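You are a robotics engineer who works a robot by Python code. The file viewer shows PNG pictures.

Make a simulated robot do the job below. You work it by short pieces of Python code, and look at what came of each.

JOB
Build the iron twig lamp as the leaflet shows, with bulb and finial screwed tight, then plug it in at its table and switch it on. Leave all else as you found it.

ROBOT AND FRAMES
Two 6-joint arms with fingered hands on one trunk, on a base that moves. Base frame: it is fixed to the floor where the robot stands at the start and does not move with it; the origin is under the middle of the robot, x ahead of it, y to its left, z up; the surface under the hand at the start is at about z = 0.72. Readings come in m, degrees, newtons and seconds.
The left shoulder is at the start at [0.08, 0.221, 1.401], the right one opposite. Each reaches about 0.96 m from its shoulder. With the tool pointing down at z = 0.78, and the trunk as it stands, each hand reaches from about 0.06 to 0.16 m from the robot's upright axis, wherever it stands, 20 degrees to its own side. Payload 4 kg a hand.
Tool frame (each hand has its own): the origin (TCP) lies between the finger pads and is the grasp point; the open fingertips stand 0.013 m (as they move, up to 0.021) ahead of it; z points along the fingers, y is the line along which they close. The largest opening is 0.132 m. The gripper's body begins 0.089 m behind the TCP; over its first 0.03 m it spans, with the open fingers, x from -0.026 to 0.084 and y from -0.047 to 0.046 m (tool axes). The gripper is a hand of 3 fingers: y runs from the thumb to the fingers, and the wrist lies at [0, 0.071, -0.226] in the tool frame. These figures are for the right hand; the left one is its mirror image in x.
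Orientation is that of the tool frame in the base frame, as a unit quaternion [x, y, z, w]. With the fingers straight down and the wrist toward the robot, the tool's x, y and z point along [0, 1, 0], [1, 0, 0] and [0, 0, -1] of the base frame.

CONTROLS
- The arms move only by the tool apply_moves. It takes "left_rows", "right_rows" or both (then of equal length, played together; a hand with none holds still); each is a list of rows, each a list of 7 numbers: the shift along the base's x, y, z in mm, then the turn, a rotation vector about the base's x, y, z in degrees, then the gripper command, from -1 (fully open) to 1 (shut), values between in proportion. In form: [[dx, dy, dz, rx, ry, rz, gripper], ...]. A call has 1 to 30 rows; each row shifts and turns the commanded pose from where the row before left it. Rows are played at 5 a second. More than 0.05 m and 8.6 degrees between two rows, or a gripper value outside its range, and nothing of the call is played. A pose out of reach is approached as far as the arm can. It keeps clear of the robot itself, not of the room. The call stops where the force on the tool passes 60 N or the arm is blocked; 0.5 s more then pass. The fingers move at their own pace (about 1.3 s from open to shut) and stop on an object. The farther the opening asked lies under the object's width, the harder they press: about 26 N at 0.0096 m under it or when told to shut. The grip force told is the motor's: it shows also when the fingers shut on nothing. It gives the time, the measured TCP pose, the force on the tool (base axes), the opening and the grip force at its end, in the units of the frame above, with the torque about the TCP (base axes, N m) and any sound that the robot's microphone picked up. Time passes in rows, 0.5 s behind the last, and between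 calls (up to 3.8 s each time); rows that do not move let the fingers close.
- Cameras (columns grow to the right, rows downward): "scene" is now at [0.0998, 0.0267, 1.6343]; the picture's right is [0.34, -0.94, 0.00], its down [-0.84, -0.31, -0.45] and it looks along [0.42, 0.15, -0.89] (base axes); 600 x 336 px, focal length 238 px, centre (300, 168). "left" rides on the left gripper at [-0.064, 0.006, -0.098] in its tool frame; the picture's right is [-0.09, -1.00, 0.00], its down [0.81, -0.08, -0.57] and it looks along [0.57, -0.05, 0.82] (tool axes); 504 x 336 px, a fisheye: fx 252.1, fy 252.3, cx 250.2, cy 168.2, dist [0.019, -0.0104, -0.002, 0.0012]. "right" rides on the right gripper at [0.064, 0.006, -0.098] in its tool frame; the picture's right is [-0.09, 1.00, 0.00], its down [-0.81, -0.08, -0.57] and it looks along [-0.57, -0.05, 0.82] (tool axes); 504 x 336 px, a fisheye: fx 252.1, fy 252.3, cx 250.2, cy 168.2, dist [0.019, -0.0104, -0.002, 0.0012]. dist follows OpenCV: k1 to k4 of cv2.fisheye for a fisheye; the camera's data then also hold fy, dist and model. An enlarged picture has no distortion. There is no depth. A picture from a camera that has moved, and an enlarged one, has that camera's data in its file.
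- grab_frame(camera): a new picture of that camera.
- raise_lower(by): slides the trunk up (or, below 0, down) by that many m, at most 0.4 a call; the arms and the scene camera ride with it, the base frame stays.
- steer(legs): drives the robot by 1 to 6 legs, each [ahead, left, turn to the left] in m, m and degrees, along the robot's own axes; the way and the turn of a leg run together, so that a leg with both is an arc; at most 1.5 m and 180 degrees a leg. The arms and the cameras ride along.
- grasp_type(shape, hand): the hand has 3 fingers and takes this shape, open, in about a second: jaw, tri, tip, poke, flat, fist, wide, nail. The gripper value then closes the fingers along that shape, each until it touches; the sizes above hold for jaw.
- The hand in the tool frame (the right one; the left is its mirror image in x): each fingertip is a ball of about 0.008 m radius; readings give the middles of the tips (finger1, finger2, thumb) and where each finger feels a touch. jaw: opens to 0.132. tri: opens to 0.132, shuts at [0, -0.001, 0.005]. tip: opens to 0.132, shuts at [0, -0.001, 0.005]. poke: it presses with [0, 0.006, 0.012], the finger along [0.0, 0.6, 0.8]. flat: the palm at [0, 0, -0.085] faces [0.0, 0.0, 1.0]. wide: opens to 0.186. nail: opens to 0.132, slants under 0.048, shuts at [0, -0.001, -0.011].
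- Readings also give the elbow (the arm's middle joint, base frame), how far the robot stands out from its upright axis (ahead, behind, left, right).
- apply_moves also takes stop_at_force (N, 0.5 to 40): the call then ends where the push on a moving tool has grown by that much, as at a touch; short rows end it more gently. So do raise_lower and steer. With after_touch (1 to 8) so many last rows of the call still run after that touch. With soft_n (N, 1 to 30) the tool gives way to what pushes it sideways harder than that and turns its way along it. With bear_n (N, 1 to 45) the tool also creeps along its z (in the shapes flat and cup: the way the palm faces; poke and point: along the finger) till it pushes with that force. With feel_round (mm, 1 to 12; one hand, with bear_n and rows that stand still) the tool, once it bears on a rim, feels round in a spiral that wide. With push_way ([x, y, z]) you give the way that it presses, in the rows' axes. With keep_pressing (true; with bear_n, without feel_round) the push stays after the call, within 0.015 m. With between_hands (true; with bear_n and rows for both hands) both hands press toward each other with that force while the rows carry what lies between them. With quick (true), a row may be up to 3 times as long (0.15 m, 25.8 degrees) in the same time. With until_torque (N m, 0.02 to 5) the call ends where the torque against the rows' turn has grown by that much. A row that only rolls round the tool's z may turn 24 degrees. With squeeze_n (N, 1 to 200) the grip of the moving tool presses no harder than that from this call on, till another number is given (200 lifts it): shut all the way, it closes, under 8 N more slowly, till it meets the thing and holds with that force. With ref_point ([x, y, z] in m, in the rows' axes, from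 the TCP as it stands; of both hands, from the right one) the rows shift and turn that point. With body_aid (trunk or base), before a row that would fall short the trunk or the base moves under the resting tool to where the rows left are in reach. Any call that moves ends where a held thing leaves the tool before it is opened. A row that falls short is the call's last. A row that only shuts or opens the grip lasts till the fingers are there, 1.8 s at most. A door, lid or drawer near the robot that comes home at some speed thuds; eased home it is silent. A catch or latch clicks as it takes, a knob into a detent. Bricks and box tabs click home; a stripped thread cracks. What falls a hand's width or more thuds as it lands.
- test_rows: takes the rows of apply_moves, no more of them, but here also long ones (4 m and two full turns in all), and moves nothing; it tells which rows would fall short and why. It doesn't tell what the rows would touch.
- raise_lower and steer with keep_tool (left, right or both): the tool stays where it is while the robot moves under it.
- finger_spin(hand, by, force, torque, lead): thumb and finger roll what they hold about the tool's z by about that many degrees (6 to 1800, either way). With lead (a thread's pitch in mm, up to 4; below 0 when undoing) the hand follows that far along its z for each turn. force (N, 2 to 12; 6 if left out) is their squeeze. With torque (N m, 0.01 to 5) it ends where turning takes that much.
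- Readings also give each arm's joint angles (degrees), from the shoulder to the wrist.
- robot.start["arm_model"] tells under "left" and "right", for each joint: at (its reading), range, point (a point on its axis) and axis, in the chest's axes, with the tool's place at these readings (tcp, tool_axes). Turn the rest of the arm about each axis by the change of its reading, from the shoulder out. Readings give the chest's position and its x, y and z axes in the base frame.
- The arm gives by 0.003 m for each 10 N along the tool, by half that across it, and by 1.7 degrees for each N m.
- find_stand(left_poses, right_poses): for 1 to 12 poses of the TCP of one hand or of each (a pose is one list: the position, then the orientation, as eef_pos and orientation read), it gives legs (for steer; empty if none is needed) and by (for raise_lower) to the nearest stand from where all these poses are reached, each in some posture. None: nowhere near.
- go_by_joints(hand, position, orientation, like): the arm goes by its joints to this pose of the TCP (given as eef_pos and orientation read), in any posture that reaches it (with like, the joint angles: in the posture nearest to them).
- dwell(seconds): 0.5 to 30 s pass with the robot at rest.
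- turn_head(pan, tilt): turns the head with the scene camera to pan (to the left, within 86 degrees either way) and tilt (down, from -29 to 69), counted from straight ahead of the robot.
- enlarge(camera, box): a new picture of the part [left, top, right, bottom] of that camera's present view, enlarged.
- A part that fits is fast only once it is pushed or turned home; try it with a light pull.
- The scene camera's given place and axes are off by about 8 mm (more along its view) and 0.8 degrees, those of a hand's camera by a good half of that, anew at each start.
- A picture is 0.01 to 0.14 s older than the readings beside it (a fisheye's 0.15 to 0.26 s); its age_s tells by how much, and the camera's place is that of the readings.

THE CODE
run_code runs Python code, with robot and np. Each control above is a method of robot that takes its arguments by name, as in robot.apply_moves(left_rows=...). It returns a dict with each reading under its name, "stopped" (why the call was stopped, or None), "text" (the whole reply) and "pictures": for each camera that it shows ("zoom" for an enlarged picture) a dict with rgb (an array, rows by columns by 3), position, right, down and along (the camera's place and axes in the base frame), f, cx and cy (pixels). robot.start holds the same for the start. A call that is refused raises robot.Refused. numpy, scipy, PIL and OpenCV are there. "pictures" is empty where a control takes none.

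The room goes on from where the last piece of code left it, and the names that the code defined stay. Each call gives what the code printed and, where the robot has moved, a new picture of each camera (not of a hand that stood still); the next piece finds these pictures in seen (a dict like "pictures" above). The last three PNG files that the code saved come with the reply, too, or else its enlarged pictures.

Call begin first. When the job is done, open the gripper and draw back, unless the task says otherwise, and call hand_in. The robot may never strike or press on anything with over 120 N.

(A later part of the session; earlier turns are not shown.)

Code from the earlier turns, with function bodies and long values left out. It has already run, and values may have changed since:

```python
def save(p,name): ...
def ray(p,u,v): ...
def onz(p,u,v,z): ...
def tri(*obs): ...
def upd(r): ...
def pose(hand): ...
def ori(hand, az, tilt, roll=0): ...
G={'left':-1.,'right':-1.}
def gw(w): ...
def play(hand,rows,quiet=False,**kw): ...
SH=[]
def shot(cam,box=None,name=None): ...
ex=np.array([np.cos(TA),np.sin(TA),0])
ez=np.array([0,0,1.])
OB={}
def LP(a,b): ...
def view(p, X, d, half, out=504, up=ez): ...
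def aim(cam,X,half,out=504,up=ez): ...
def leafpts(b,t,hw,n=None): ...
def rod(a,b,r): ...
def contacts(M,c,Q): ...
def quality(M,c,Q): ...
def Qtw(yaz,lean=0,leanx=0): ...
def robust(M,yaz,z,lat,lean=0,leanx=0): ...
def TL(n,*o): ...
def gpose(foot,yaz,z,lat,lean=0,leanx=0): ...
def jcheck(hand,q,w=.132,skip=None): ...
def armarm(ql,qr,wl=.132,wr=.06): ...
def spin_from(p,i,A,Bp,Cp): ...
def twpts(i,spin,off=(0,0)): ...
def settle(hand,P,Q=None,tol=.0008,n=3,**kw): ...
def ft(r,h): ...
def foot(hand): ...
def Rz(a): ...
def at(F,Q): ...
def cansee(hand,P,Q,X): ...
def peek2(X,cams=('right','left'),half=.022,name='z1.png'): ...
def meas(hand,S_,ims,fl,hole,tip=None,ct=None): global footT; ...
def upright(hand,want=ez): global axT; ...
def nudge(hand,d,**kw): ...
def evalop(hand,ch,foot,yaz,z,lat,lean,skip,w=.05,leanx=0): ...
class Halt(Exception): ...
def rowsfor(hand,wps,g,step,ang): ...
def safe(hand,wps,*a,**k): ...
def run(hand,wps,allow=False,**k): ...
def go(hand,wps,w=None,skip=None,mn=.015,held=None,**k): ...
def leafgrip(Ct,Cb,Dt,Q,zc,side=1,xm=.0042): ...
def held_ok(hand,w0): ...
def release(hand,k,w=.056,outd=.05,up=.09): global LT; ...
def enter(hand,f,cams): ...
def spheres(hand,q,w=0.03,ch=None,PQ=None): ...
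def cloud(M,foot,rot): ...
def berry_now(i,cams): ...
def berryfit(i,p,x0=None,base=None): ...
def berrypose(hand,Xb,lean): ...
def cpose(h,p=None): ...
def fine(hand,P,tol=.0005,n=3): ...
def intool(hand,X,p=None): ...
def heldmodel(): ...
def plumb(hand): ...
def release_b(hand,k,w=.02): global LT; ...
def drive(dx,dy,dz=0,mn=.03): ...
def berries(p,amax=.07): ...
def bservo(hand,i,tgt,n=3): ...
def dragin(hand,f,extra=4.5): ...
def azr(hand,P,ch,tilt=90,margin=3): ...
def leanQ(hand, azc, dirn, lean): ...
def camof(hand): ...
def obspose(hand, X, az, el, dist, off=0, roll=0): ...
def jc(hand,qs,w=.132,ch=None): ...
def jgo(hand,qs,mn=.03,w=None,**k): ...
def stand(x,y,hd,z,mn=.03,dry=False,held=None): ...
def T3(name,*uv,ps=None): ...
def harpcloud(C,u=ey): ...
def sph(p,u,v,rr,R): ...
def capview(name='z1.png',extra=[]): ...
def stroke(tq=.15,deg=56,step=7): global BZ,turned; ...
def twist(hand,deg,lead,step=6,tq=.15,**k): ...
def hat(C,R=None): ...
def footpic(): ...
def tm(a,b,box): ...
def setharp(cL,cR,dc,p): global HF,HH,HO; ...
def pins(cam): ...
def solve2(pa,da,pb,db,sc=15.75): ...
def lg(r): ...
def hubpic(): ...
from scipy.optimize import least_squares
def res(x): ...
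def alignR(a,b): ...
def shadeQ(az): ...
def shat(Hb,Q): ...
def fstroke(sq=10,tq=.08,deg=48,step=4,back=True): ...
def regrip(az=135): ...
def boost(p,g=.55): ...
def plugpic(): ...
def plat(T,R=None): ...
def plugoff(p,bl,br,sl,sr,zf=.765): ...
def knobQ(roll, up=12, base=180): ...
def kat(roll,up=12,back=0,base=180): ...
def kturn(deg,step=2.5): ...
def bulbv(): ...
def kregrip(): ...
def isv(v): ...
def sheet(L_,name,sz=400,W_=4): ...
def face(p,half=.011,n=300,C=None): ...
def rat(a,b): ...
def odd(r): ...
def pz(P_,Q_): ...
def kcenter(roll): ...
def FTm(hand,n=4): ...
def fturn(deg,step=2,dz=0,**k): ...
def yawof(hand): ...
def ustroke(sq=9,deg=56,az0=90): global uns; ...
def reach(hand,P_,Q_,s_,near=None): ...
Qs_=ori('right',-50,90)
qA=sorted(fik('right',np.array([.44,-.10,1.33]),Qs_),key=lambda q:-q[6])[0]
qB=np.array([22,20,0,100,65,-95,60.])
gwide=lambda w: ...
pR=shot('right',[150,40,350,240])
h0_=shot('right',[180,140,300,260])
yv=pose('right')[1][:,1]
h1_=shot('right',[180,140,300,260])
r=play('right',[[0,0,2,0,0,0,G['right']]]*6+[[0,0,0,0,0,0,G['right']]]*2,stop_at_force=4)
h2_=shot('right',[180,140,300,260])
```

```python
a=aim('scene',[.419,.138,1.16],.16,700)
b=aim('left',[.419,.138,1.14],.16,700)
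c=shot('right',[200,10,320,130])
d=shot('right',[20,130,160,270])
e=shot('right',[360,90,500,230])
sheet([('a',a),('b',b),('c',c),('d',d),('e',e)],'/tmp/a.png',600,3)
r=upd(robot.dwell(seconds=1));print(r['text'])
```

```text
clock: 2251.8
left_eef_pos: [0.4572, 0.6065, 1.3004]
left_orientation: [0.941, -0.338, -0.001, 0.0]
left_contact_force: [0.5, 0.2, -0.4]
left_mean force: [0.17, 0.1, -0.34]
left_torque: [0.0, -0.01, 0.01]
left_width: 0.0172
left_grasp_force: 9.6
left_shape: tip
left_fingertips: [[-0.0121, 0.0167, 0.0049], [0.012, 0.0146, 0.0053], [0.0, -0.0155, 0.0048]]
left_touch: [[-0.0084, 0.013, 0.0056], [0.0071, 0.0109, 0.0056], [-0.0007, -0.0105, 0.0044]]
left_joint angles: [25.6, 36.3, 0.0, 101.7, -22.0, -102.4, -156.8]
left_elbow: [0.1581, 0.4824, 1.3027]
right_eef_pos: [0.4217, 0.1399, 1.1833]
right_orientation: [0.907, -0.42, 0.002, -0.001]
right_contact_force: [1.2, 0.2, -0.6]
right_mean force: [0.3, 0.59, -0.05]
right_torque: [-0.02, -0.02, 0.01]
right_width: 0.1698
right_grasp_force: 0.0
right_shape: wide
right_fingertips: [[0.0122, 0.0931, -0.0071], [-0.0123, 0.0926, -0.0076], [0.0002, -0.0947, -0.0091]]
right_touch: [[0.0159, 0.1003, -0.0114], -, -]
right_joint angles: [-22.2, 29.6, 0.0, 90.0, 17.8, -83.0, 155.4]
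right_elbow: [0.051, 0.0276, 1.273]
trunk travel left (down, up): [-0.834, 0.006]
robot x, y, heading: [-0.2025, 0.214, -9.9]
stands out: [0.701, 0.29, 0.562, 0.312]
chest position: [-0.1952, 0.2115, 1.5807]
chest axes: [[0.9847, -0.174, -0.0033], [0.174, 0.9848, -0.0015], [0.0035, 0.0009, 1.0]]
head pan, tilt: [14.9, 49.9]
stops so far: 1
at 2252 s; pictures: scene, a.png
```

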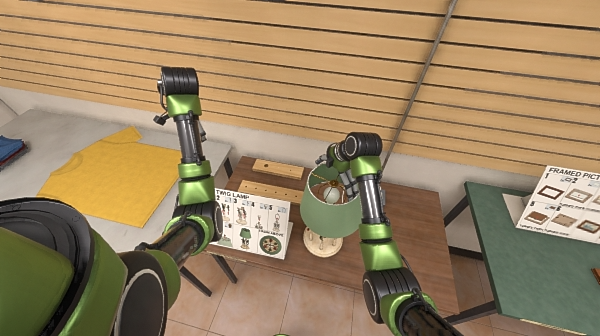

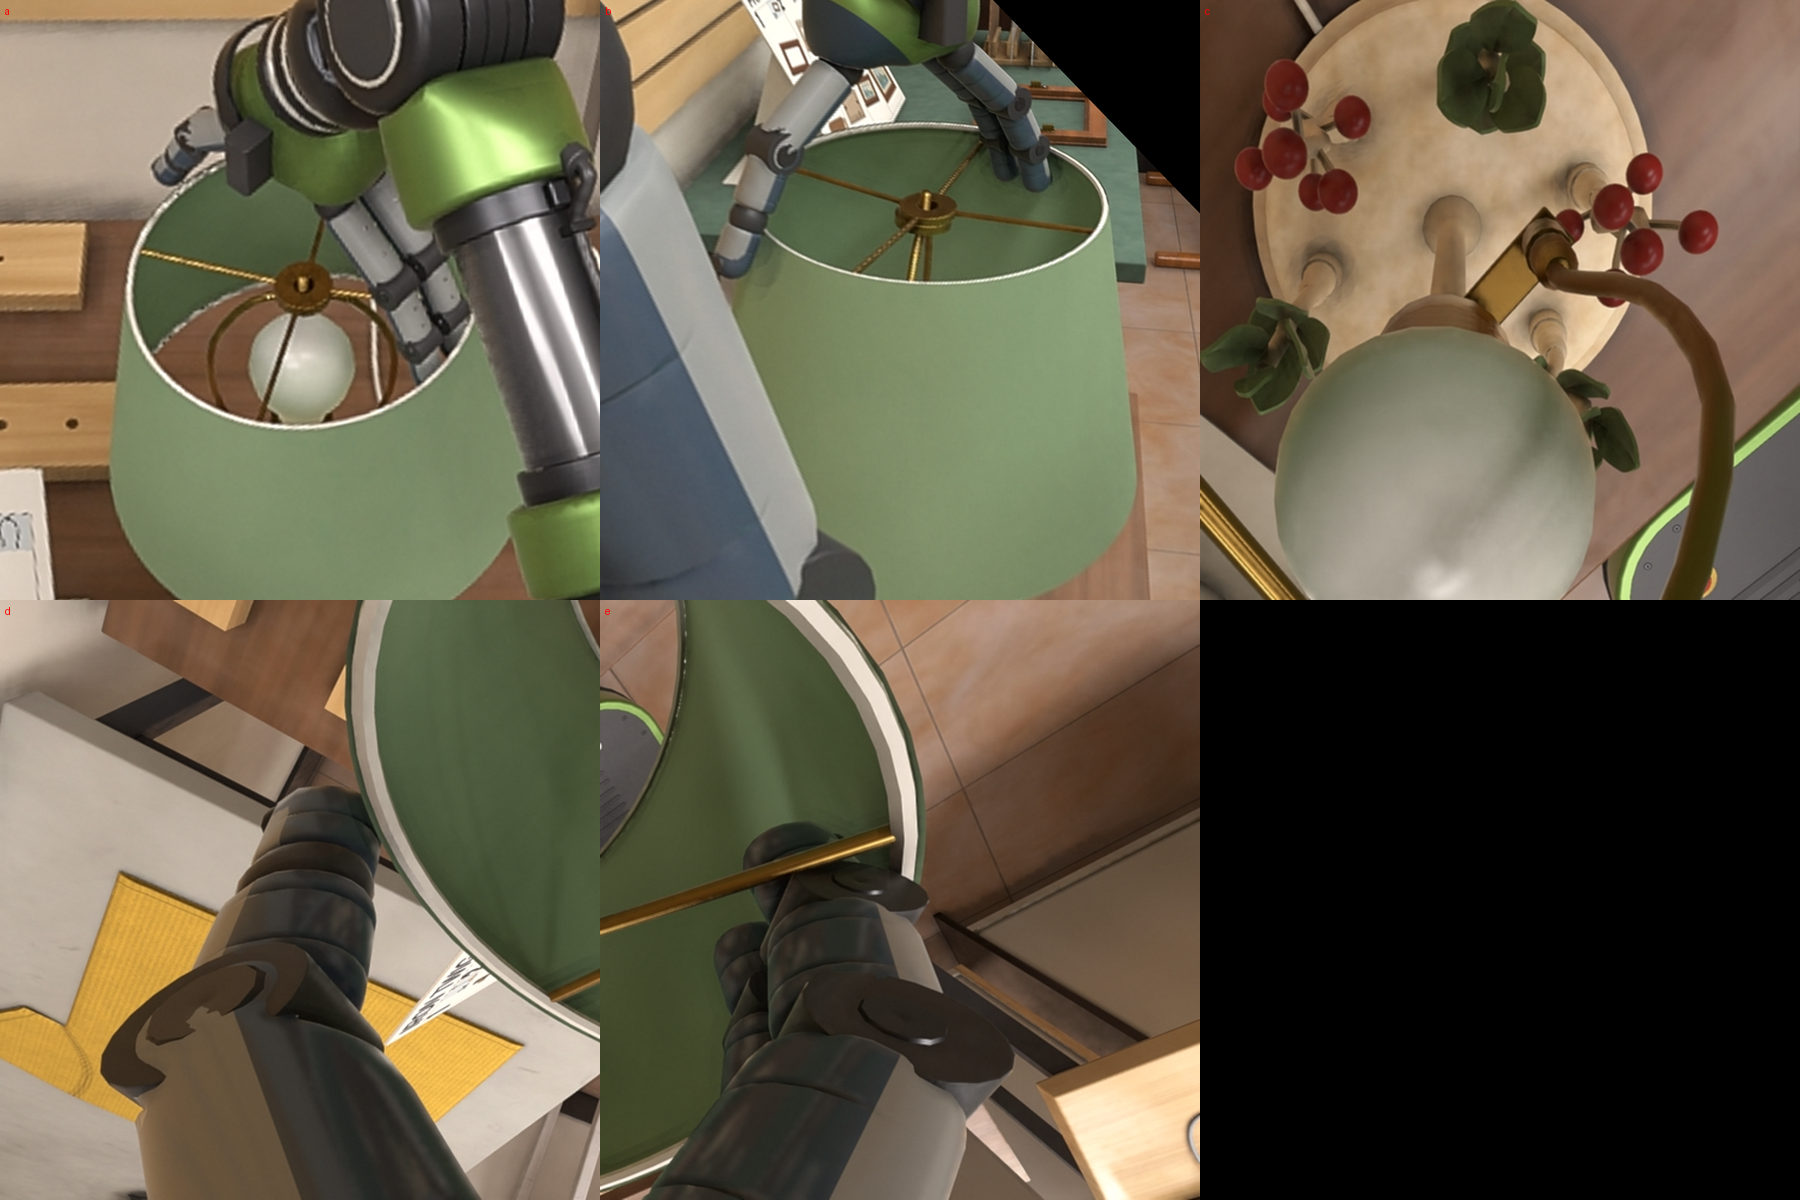

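```python
Q_=pose('right')[1];d=(-Q_[:,1]*16-Q_[:,0]*5)
r=play('right',[[*(d/8),0,0,0,G['right']]]*8+[[0,0,0,0,0,0,G['right']]]*2,stop_at_force=3);odd(r);print(r.get('right_touch'))
a=shot('right')
if not r['stopped'] and not r.get('right_touch'):
    r=play('right',[[0,0,3,0,0,0,G['right']]]*16,stop_at_force=2);odd(r);print(r.get('right_touch'))
b=aim('left',[.419,.138,1.14],.16,700);save(b,'/tmp/a.png')
```

```text
r P [0.4289 0.1542 1.1841] F [0.2, 0.0, 0.4] T [-0.02, 0.05, 0.0] w 0.1688 g 0.0 q [-24, 31, 0, 87, 17, -82, 156]
None
r P [0.4306 0.1543 1.2315] F [0.0, 0.4, 1.0] T [-0.01, 0.02, 0.0] w 0.1688 g 0.2 q [-24, 34, 0, 90, 17, -88, 158]
None
at 2258 s; pictures: scene, right, a.png
```

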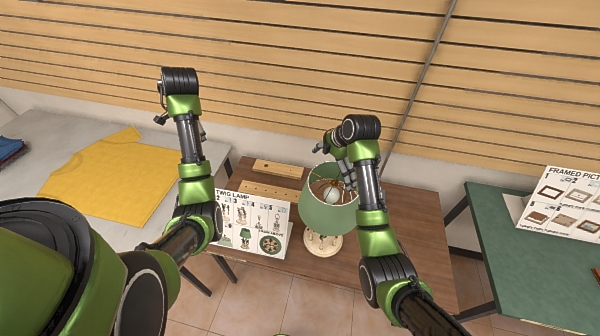

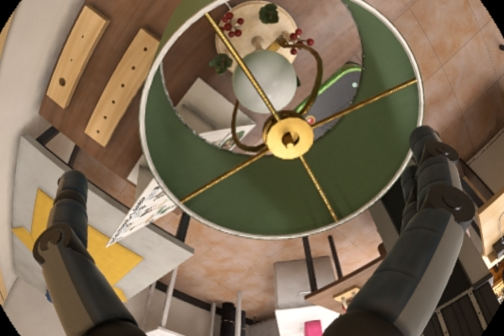

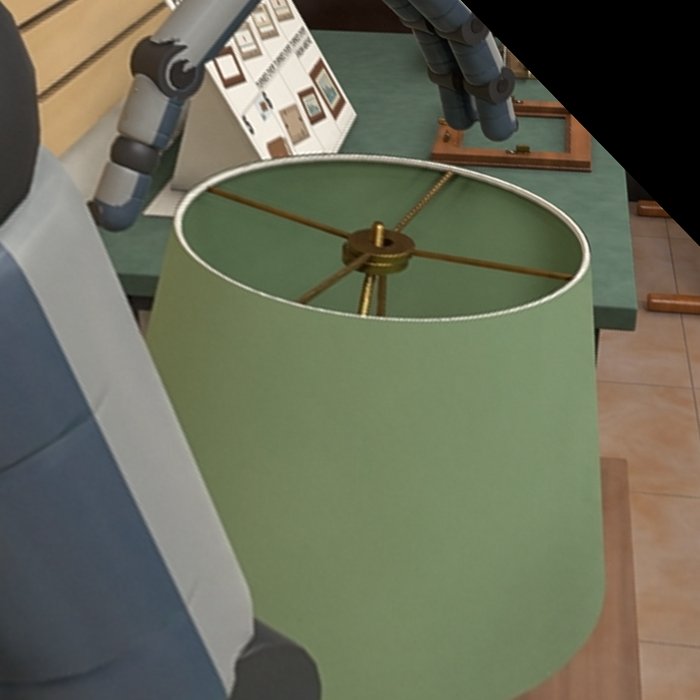

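```python
r=play('right',[[0,0,10,0,0,0,G['right']]]*3,quiet=True)
r=upd(robot.grasp_type(shape='jaw',hand='right'));G['right']=-1;odd(r)
r=play('right',[[0,0,0,0,0,0,gw(.05)]]*4)
r=go('right',[(np.array([.416,.136,1.25]),Qs_)],w=.05,skip=['lfin'],mn=.012,stop_at_force=3); odd(r)
pR=shot('right',[165,20,335,190]);pL=aim('left',[.415,.138,1.195],.05,504)
sheet([('R',pR),('L',pL)],'/tmp/a.png',756,2)
```

```text
r P [0.43   0.1538 1.2607] F [-0.6, -0.5, 0.0] T [-0.01, -0.01, -0.01] w 0.0495 g 0.1 q [-24, 37, 0, 92, 17, -91, 159]
clear (0.041, 'harp', 'tip', 0, 2, 2) arm-arm 0.282 end q [-22, 34, 0, 94, 17, -92, 159] held 
r P [0.4157 0.1369 1.2514] F [0.3, 0.1, -0.4] T [0.02, 0.0, 0.0] w 0.05 g 0.1 q [-22, 34, 0, 96, 18, -92, 158]
  err mm [-0.3  0.9  1.4] deg [-0.05 -0.1   0.31]
at 2264 s; pictures: scene, right, a.png
```

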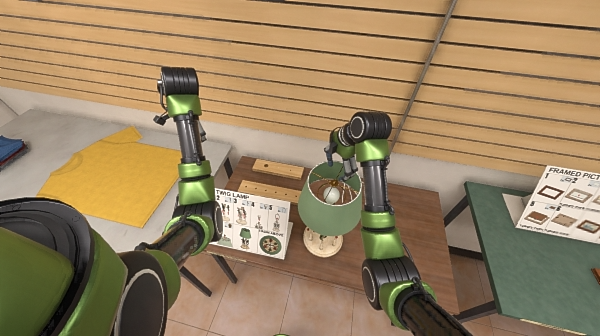

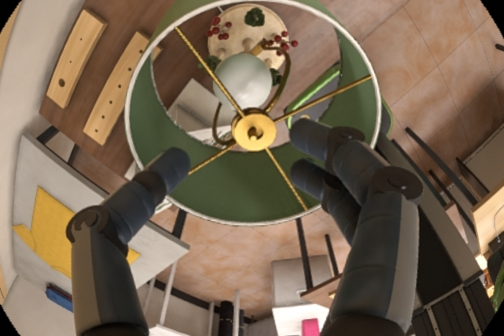

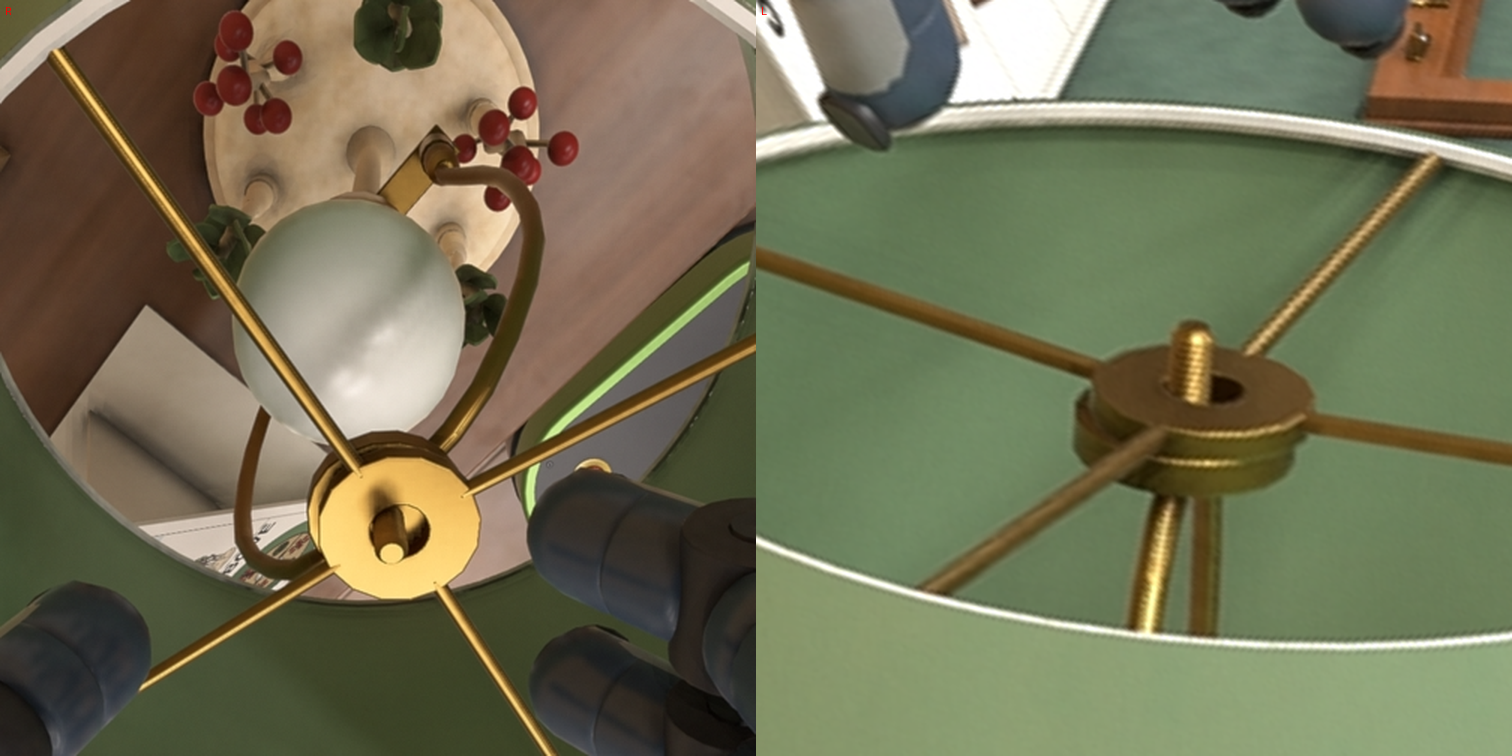

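```python
k_=1/1.5
STUD,e_=tri((pR,392*k_,553*k_),(pL,(1191-756)*k_,325*k_));print('stud',STUD.round(4),e_.round(4), onz(pR,392*k_,553*k_,1.206).round(4))
print('hub',tri((pR,400*k_,530*k_),(pL,(1204-756)*k_,388*k_)))
for a_,b_ in [((360,473),(55,50)),((465,494),(756,343)),((437,584),(548,756)),((338,566),(143,688))]:
    d=onz(pR,*(np.array(b_)*k_),1.196)-onz(pR,*(np.array(a_)*k_),1.196);print('spoke az',np.degrees(np.arctan2(d[1],d[0])).round(1))
# bulb: fit a sphere to the outline
def rays_(p,uv): return [ray(p,u,v) for u,v in uv]
uv=np.array([(234,320),(245,260),(290,213),(350,198),(410,212),(450,255),(465,310),(455,365),(425,412),(262,400),(240,362)])*k_
R_=rays_(pR,uv)
def resb(x): return [np.linalg.norm(np.cross(x[:3]-o,d/np.linalg.norm(d)))-x[3] for o,d in R_]+[.2*(x[0]-.4197),.2*(x[1]-.1364)]
o_=least_squares(resb,[.42,.136,1.1,.03]);print(o_.x.round(4),np.abs(o_.fun).max())
print(OB['lbulb'].min(0),OB['lbulb'].max(0))
v=view(SH[595] if False else SH[594],np.array([.4197,.1364,1.08]),None,.07,700);save(v,'/tmp/a.png')
```

```text
stud [0.4061 0.1377 1.2029] [0.0015 0.0015] [0.4055 0.1364 1.206 ]
hub (array([0.4045, 0.1371, 1.1936]), array([0.0013, 0.0013]))
spoke az -20.9
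spoke az -114.4
spoke az 156.3
spoke az 70.4
[0.4192 0.1356 1.0969 0.0295] 0.0005979229352680027
[0.39   0.1064 1.043 ] [0.4499 0.1663 1.128 ]
at 2264 s; pictures: a.png
```

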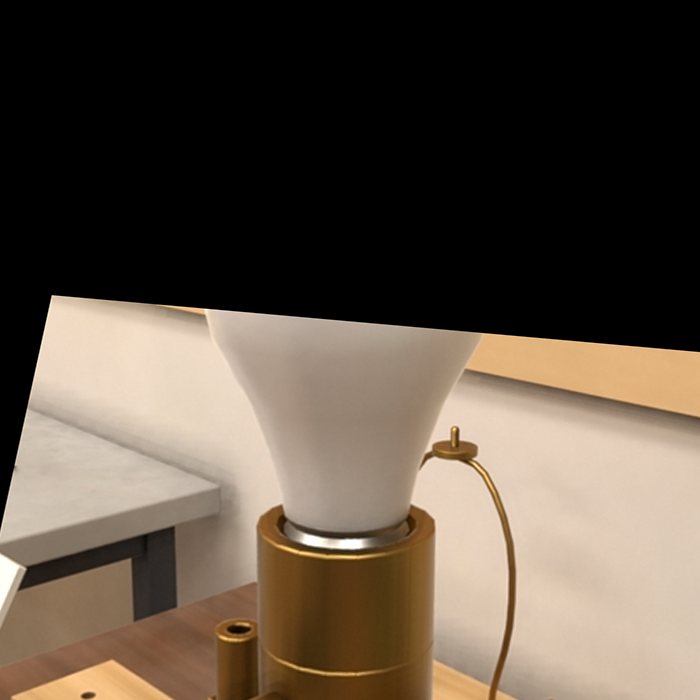

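```python
Qt_=ori('right',-67,90);print(reach('right',[.406,.137,1.21],Qt_,(-.2025,.214,-9.9,1.581)),reach('right',[.419,.136,1.122],Qt_,(-.2025,.214,-9.9,1.581)),reach('right',[.419,.136,1.122],ori('right',-80,90),(-.2025,.214,-9.9,1.581)))
r=play('right',[[0,0,0,0,0,0,gw(.012)]]*4,squeeze_n=6)
r=go('right',[(np.array([.406,.1372,1.225]),Qt_)],w=.012,skip=['lfin','harp','shade'],mn=.012,stop_at_force=3); odd(r)
a=shot('right',[190,100,300,210]);b=aim('left',[.412,.138,1.205],.04,504)
sheet([('R',a),('L',b)],'/tmp/a.png',700,2)
```

```text
[] [] []
r P [0.4157 0.1369 1.2515] F [-0.2, -0.1, 0.1] T [0.0, -0.01, -0.01] w 0.0109 g 0.0 q [-22, 34, 0, 96, 18, -92, 158]
UNREACHABLE wp 0 5 5 [-24.  31.   0.  96.   8. -88. 170.] []
Traceback (most recent call last):
  File "code338", line 3, in <module>
    r=go('right',[(np.array([.406,.1372,1.225]),Qt_)],w=.012,skip=['lfin','harp','shade'],mn=.012,stop_at_force=3); odd(r)
  File "code81", line 22, in go
    if not safe(hand,wps,w or max(st()[hand+'_width'],.02),skip,mn,held): raise Halt('not safe')
                                                                          ^^^^^^^^^^^^^^^^^^^^^^
Halt: not safe
at 2265 s; pictures: scene, right
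```

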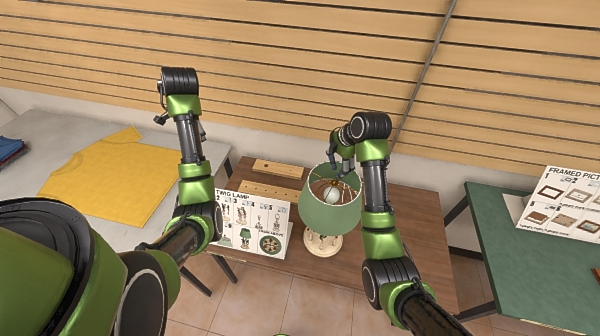

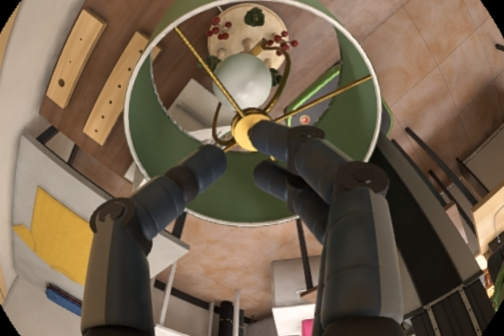

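```python
for s_ in [(-.2,.32,-10,1.58),(-.2,.38,-10,1.58),(-.2,.38,-25,1.58),(-.15,.42,-25,1.58),(-.2,.35,0,1.58),(-.12,.45,-30,1.58)]:
    print(s_,[reach('right',[.419,.136,z_],ori('right',az,90),s_,[-10,30,0,90,20,-85,150]) for az,z_ in [(-50,1.122),(-67,1.122),(-85,1.122),(-67,1.26)]])
print(stand(-.2,.38,-10,1.581,dry=True))
```

```text
(-0.2, 0.32, -10, 1.58) [[[-10, 26, 0, 85, 25, -79, 143]], [[-12, 24, 0, 88, 14, -74, 160]], [], [[-12, 33, 0, 98, 13, -93, 165]]]
(-0.2, 0.38, -10, 1.58) [[[-4, 26, 0, 85, 28, -82, 137]], [[-6, 24, 0, 88, 18, -76, 154]], [], [[-6, 33, 0, 98, 17, -94, 160]]]
(-0.2, 0.38, -25, 1.58) [[[-20, 36, 0, 68, 28, -75, 135]], [[-21, 34, 0, 71, 18, -70, 153]], [], [[-21, 41, 0, 82, 17, -87, 158]]]
(-0.15, 0.42, -25, 1.58) [[[-15, 29, 0, 80, 30, -82, 133]], [[-17, 27, 0, 84, 20, -76, 150]], [[-19, 25, 0, 86, 7, -72, 169]], [[-17, 35, 0, 94, 20, -94, 156]]]
(-0.2, 0.35, 0, 1.58) [[[4, 20, 0, 94, 27, -84, 140]], [[2, 18, 0, 97, 16, -79, 157]], [], [[2, 28, 0, 107, 16, -98, 162]]]
(-0.12, 0.45, -30, 1.58) [[[-16, 28, 0, 81, 31, -84, 130]], [[-18, 26, 0, 85, 22, -77, 147]], [[-20, 25, 0, 87, 10, -73, 166]], [[-18, 35, 0, 95, 22, -95, 154]]]
stand clear (0.008, 'lfin', 'tip', 'right', 0)
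0.008
at 2265 s; pictures: none, as the robot has not moved
```

```python
r=go('right',[(np.array([.416,.137,1.30]),Qs_)],w=.012,skip=['lfin'],mn=.012); odd(r)
stand(-.2,.38,-10,1.581)
upd(robot.turn_head(pan=0,tilt=52))
r=go('right',[(np.array([.406,.1372,1.29]),Qt_),(np.array([.406,.1372,1.225]),Qt_)],w=.012,skip=['lfin','harp','shade'],mn=.012,stop_at_force=3); odd(r)
a=shot('right',[190,100,300,210]);b=aim('left',[.412,.138,1.205],.04,504)
sheet([('R',a),('L',b)],'/tmp/a.png',700,2)
```

```text
clear (0.046, 'harp', 'tip', 0, 1, 4) arm-arm 0.283 end q [-22, 39, 0, 96, 18, -98, 160] held 
r P [0.4157 0.1364 1.2988] F [-0.5, -0.2, 0.2] T [0.04, -0.05, -0.02] w 0.0109 g 0.0 q [-22, 38, 0, 97, 18, -98, 160]
  err mm [-0.3 -0.6 -1.2] deg [ 0.01 -0.26 -0.16]
stand clear (0.057, 'lfin', 'tip', 'right', 0)
[-0.2016, 0.3746, -10.2] [-0.1934, 0.3795, 1.5812]
l P [0.4606 0.7711 1.3019] F [-0.7, 0.5, -0.6] T [0.02, 0.02, -0.01] w 0.0172 g 10.3 q [26, 36, 0, 102, -22, -102, -157]
r P [0.4186 0.3015 1.2991] F [0.4, 0.4, 0.3] T [-0.04, 0.01, -0.01] w 0.0109 g 0.1 q [-22, 38, 0, 97, 18, -98, 160]
clear (0.084, 'lbulb', 'tip', 1, 5, 5) arm-arm 0.291 end q [-6, 28, 0, 100, 17, -92, 159] held 
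r P [0.4059 0.1362 1.2249] F [0.0, 0.0, -0.5] T [-0.01, 0.01, 0.01] w 0.0109 g 0.1 q [-6, 27, 0, 102, 17, -92, 159]
  err mm [-0.1 -1.  -0.1] deg [-0.19  0.13  0.  ]
at 2280 s; pictures: scene, right, left, a.png
```

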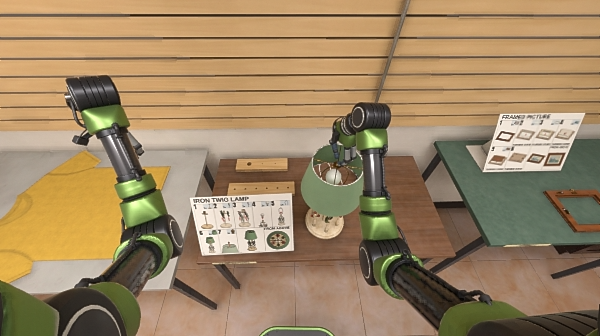

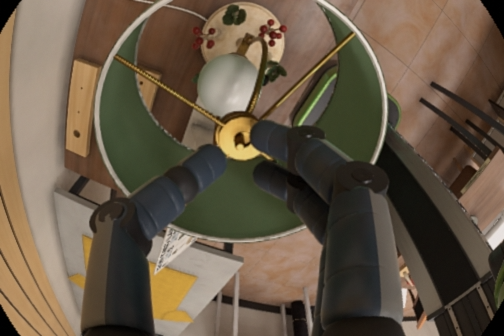

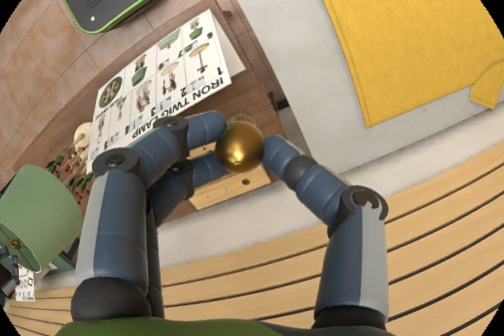

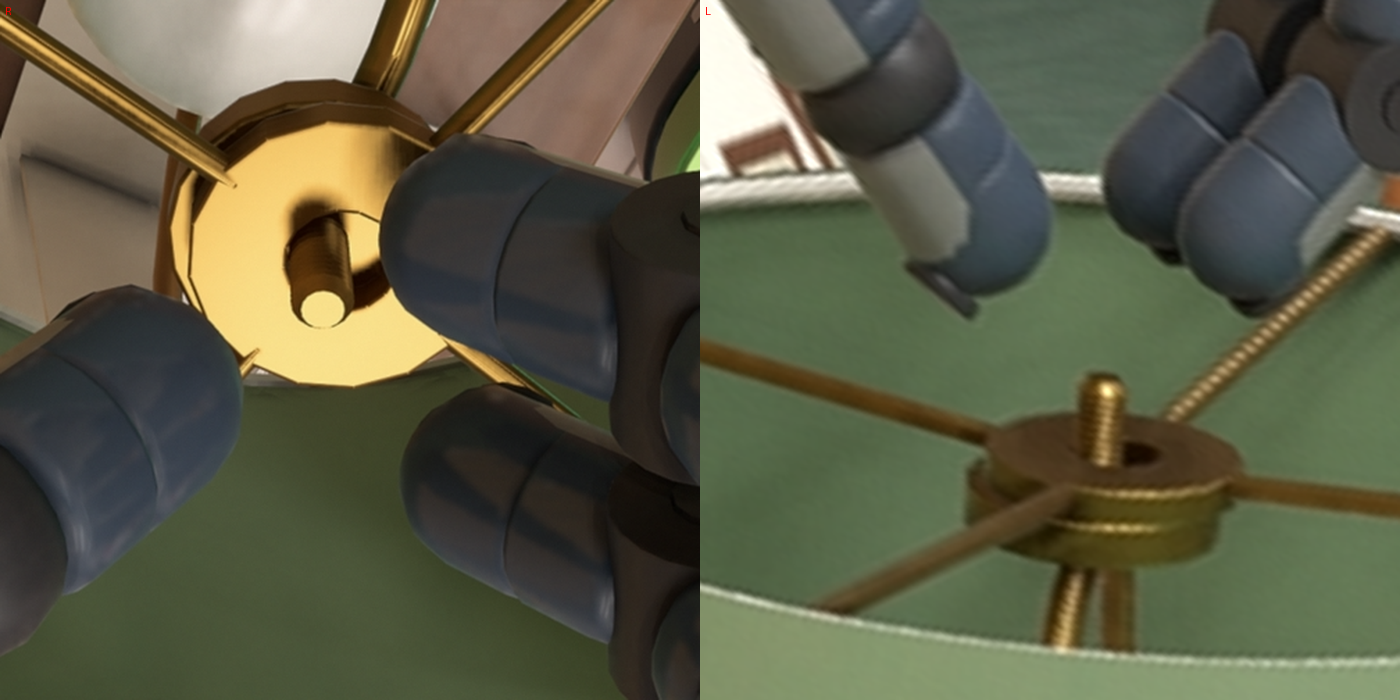

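```python
r=play('right',[[0,0,0,0,0,0,gw(.008)]]*3,quiet=True)
r=play('right',[[0,0,-2,0,0,0,gw(.008)]]*5+[[0,0,-.7,0,0,0,gw(.008)]]*14,stop_at_force=2);odd(r);print(r.get('right_touch'))
F_,T_=FTm('right',1);print(F_)
if F_[2]<1.5:
    r=play('right',[[0,0,-.4,0,0,0,gw(.008)]]*2+[[0,0,0,0,0,0,gw(.008)]]*2);odd(r);print(r.get('right_touch'))
for i in range(7):
    r=play('right',[[*(ex*1.0+ez*.03),0,0,0,gw(.008)]]*2);odd(r)
    if 'heard' in r['text'] or abs(r['right_contact_force'][0])>3: break
a=shot('right',[190,100,300,210]);b=aim('left',[.412,.138,1.205],.04,504)
sheet([('R',a),('L',b)],'/tmp/a.png',700,2)
```

```text
r P [0.4046 0.1351 1.2118] F [-0.3, 0.0, 0.0] T [0.0, 0.01, -0.01] w 0.0067 g 0.0 q [-6, 26, 0, 101, 17, -90, 158]
STOPPED: stopped in row 14 (right hand): the force on the tool changed by as much as was asked; the commanded pose now lies on the row's line, as far along as the tool got
   ! ["stopped in row 14 (right hand): the force on the tool changed by as much as was asked; the commanded pose now lies on the row's line, as far along as the tool got"]
None
[ 0.06 -0.1   0.21]
r P [0.4055 0.137  1.2111] F [-0.2, 0.2, 0.6] T [-0.01, 0.03, 0.0] w 0.0076 g 0.1 q [-6, 26, 0, 101, 17, -90, 158]
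None
r P [0.4086 0.1362 1.2102] F [-0.2, -0.1, -0.3] T [-0.01, -0.02, 0.01] w 0.0076 g 0.0 q [-6, 27, 0, 100, 17, -90, 158]
r P [0.4092 0.1376 1.2108] F [-0.3, -0.3, 0.2] T [0.0, -0.01, 0.01] w 0.0076 g 0.0 q [-6, 27, 0, 100, 17, -90, 158]
r P [0.4097 0.1365 1.2119] F [0.8, -0.4, 0.3] T [-0.03, -0.01, -0.01] w 0.0076 g 0.0 q [-6, 27, 0, 100, 17, -90, 158]
r P [0.4131 0.1357 1.2107] F [-0.3, -0.8, -0.1] T [0.02, 0.0, 0.04] w 0.0076 g 0.0 q [-6, 27, 0, 99, 17, -90, 158]
r P [0.415  0.1368 1.2115] F [0.1, 0.3, 0.7] T [0.01, 0.03, 0.03] w 0.0076 g 0.0 q [-6, 28, 0, 99, 17, -90, 158]
r P [0.4165 0.1355 1.2103] F [0.4, 0.2, -0.7] T [0.0, 0.0, 0.01] w 0.0077 g 0.1 q [-6, 28, 0, 98, 17, -89, 158]
r P [0.418  0.1357 1.2112] F [-0.2, 0.3, 0.6] T [0.06, 0.0, -0.02] w 0.0077 g 0.1 q [-6, 28, 0, 98, 17, -89, 158]
at 2290 s; pictures: scene, right, a.png
```

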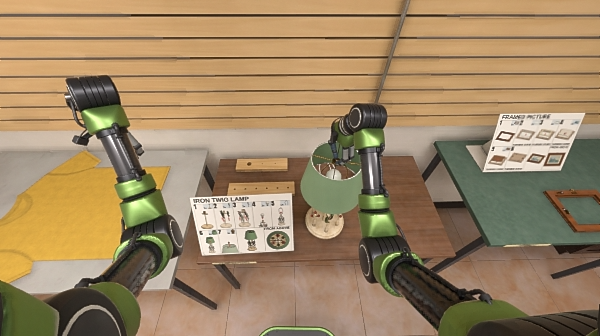

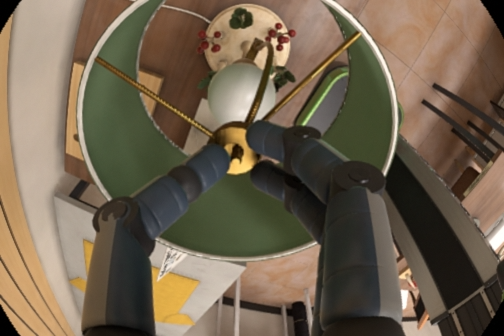

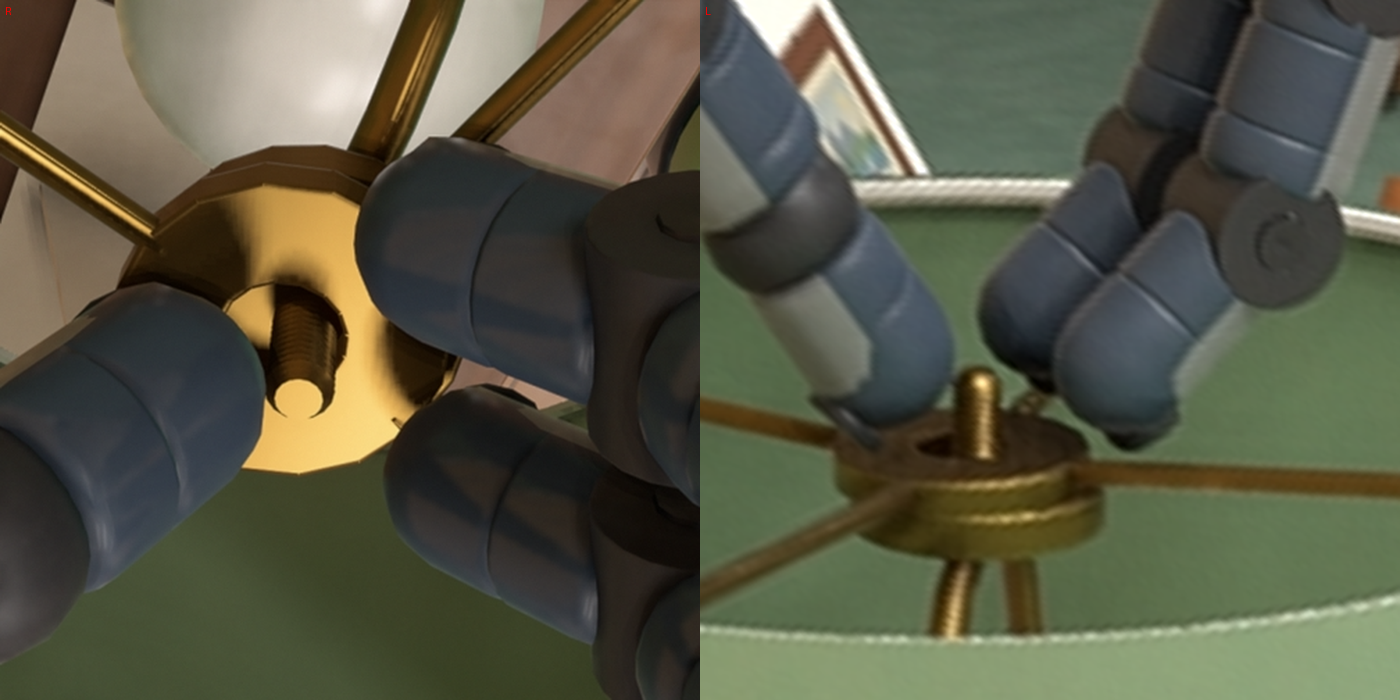

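```python
r=nudge('right',[2.5,.5,0])
for i in range(8):
    r=play('right',[[0,0,-.6,0,0,0,gw(.008)]]+[[0,0,0,0,0,0,gw(.008)]]*2);odd(r)
    if 'heard' in r['text'] or r['right_contact_force'][2]>5: break
print(r.get('right_touch'))
a=shot('right',[190,100,300,210]);b=aim('left',[.412,.138,1.205],.04,504)
sheet([('R',a),('L',b)],'/tmp/a.png',700,2)
```

```text
r P [0.4217 0.1355 1.2126] F [0.2, 0.5, -0.3] T [-0.03, -0.05, 0.03] w 0.0077 g 0.0 q [-6, 29, 0, 97, 17, -89, 158]
r P [0.422  0.136  1.2105] F [0.8, -0.2, -0.1] T [0.01, -0.01, 0.01] w 0.0077 g 0.0 q [-6, 29, 0, 97, 17, -89, 158]
r P [0.4206 0.1348 1.2103] F [0.6, 0.1, 0.8] T [0.01, -0.01, 0.0] w 0.0077 g 0.1 q [-6, 28, 0, 97, 17, -89, 158]
r P [0.4209 0.1348 1.21  ] F [0.9, -1.0, 1.9] T [0.02, -0.01, -0.01] w 0.008 g 0.1 q [-6, 28, 0, 97, 17, -89, 158]
heard snap
   ! ['heard: snap']
[None, [-0.015, 0.011, 0.0148], [-0.0032, -0.014, 0.0148]]
at 2294 s; pictures: scene, a.png
```

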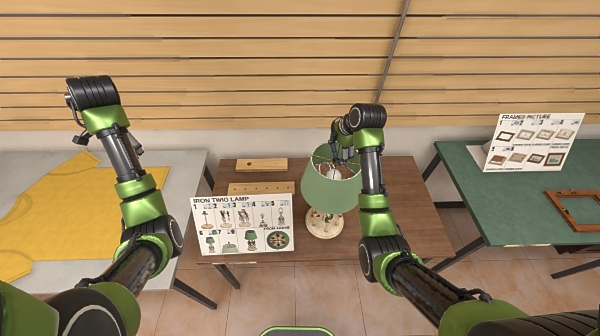

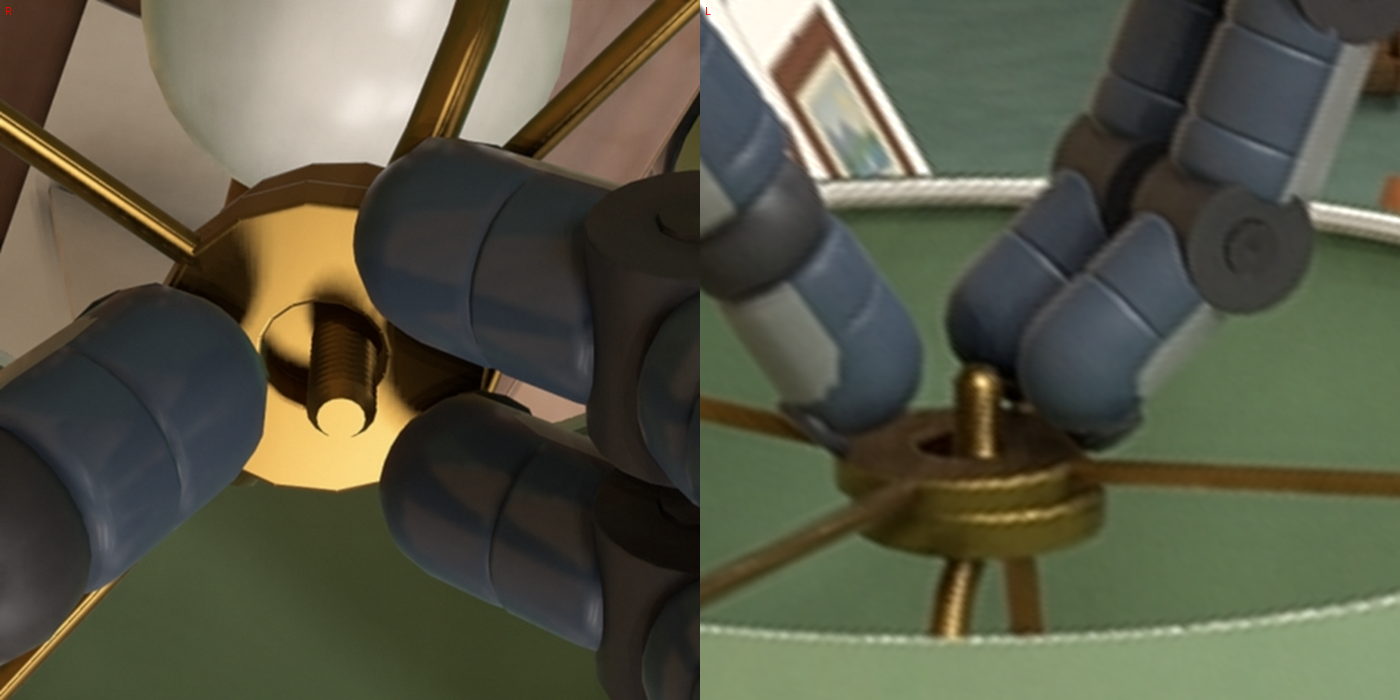

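```python
r=play('right',[[0,0,4,0,0,0,gw(.008)]]*5,quiet=True);odd(r)
r=play('right',[[0,0,0,0,0,0,gw(.066)]]*4,quiet=True)
BC=np.array([.4195,.1362,1.097])
OB['harp_now']=OB['harp']
Qb_=ori('right',-62,90)
r=go('right',[(np.array([.4195,.1362,1.23]),Qb_),(np.array([.4195,.1362,1.15]),Qb_)],w=.066,skip=['lfin','shade'],mn=.004,stop_at_force=2.5); odd(r)
a=shot('right');b=aim('left',[.419,.138,1.21],.1,600)
sheet([('R',a),('L',b)],'/tmp/a.png',800,2)
```

```text
clear (0.017, 'harp', 'tip', 1, 3, 6) arm-arm 0.357 end q [-5, 25, 0, 91, 20, -82, 151] held 
r P [0.4182 0.1369 1.1489] F [-0.7, 0.7, 0.6] T [-0.01, -0.01, -0.03] w 0.0652 g 0.0 q [-5, 24, 0, 92, 21, -82, 151]
  err mm [-1.3  0.7 -1.1] deg [ 0.24 -0.28 -0.01]
at 2300 s; pictures: scene, right, a.png
```

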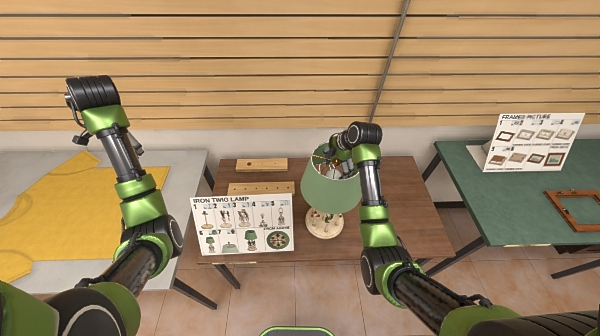

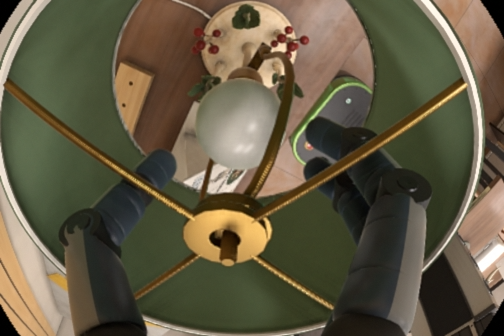

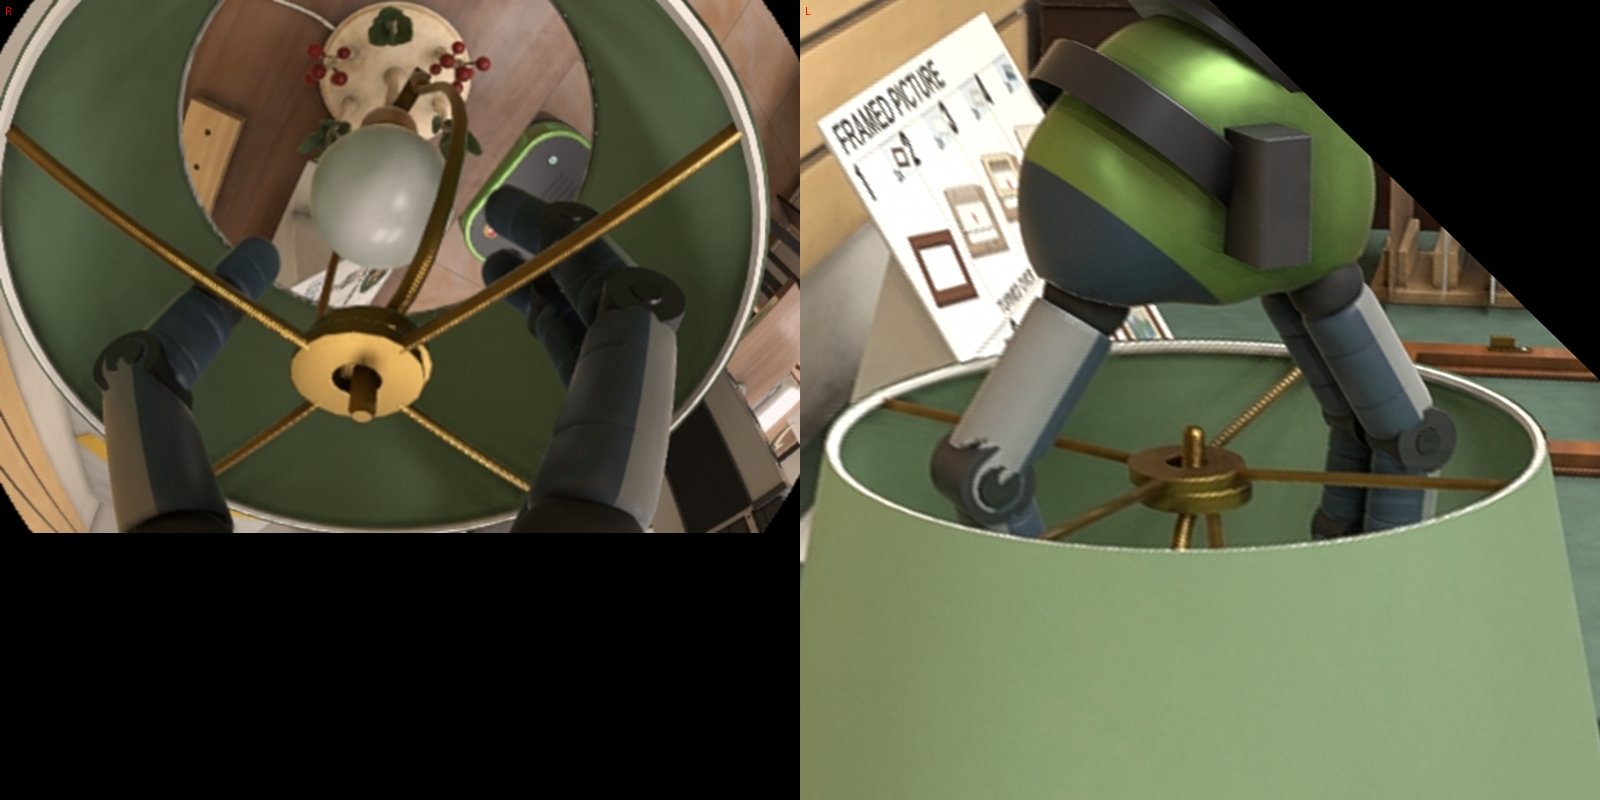

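```python
r=play('right',[[.1,-.05,-2.5,0,0,0,gw(.066)]]*10,stop_at_force=2.5);odd(r)
for i in range(6):
    r=play('right',[[0,0,-1,0,0,0,gw(.066)]]*2+[[0,0,0,0,0,0,gw(.066)]]*2,stop_at_force=2.5);odd(r)
    if r['stopped'] or r['right_mean force'][2]>1 or r['right_eef_pos'][2]<1.1135: break
print(r.get('right_touch'))
a=shot('right');b=aim('left',[.419,.138,1.21],.06,600)
sheet([('R',a),('L',b)],'/tmp/a.png',800,2)
```

```text
r P [0.4207 0.1355 1.1253] F [-1.0, 0.5, -0.3] T [-0.02, 0.01, 0.02] w 0.0652 g 0.1 q [-5, 23, 0, 90, 21, -78, 149]
r P [0.421  0.1358 1.1235] F [0.8, -0.7, -0.8] T [0.02, -0.01, -0.01] w 0.0652 g 0.1 q [-5, 23, 0, 90, 21, -78, 149]
r P [0.4204 0.1352 1.1208] F [-0.6, -0.2, -0.1] T [0.02, -0.01, 0.02] w 0.0652 g 0.0 q [-5, 23, 0, 89, 21, -78, 149]
r P [0.421  0.1363 1.1194] F [0.7, 0.5, 0.8] T [-0.01, -0.03, -0.03] w 0.0652 g 0.1 q [-5, 23, 0, 89, 21, -78, 149]
r P [0.4199 0.1363 1.1179] F [-0.2, -0.4, -0.1] T [-0.02, -0.02, -0.02] w 0.0652 g 0.1 q [-5, 23, 0, 89, 21, -77, 149]
r P [0.421  0.1362 1.1151] F [-0.4, 0.4, -0.4] T [0.03, 0.03, -0.03] w 0.0652 g 0.0 q [-5, 23, 0, 89, 21, -77, 149]
r P [0.4206 0.1344 1.1138] F [-0.3, -0.6, 0.9] T [0.0, 0.0, 0.01] w 0.0652 g 0.0 q [-5, 23, 0, 88, 21, -77, 149]
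None
at 2309 s; pictures: scene, right, a.png
```

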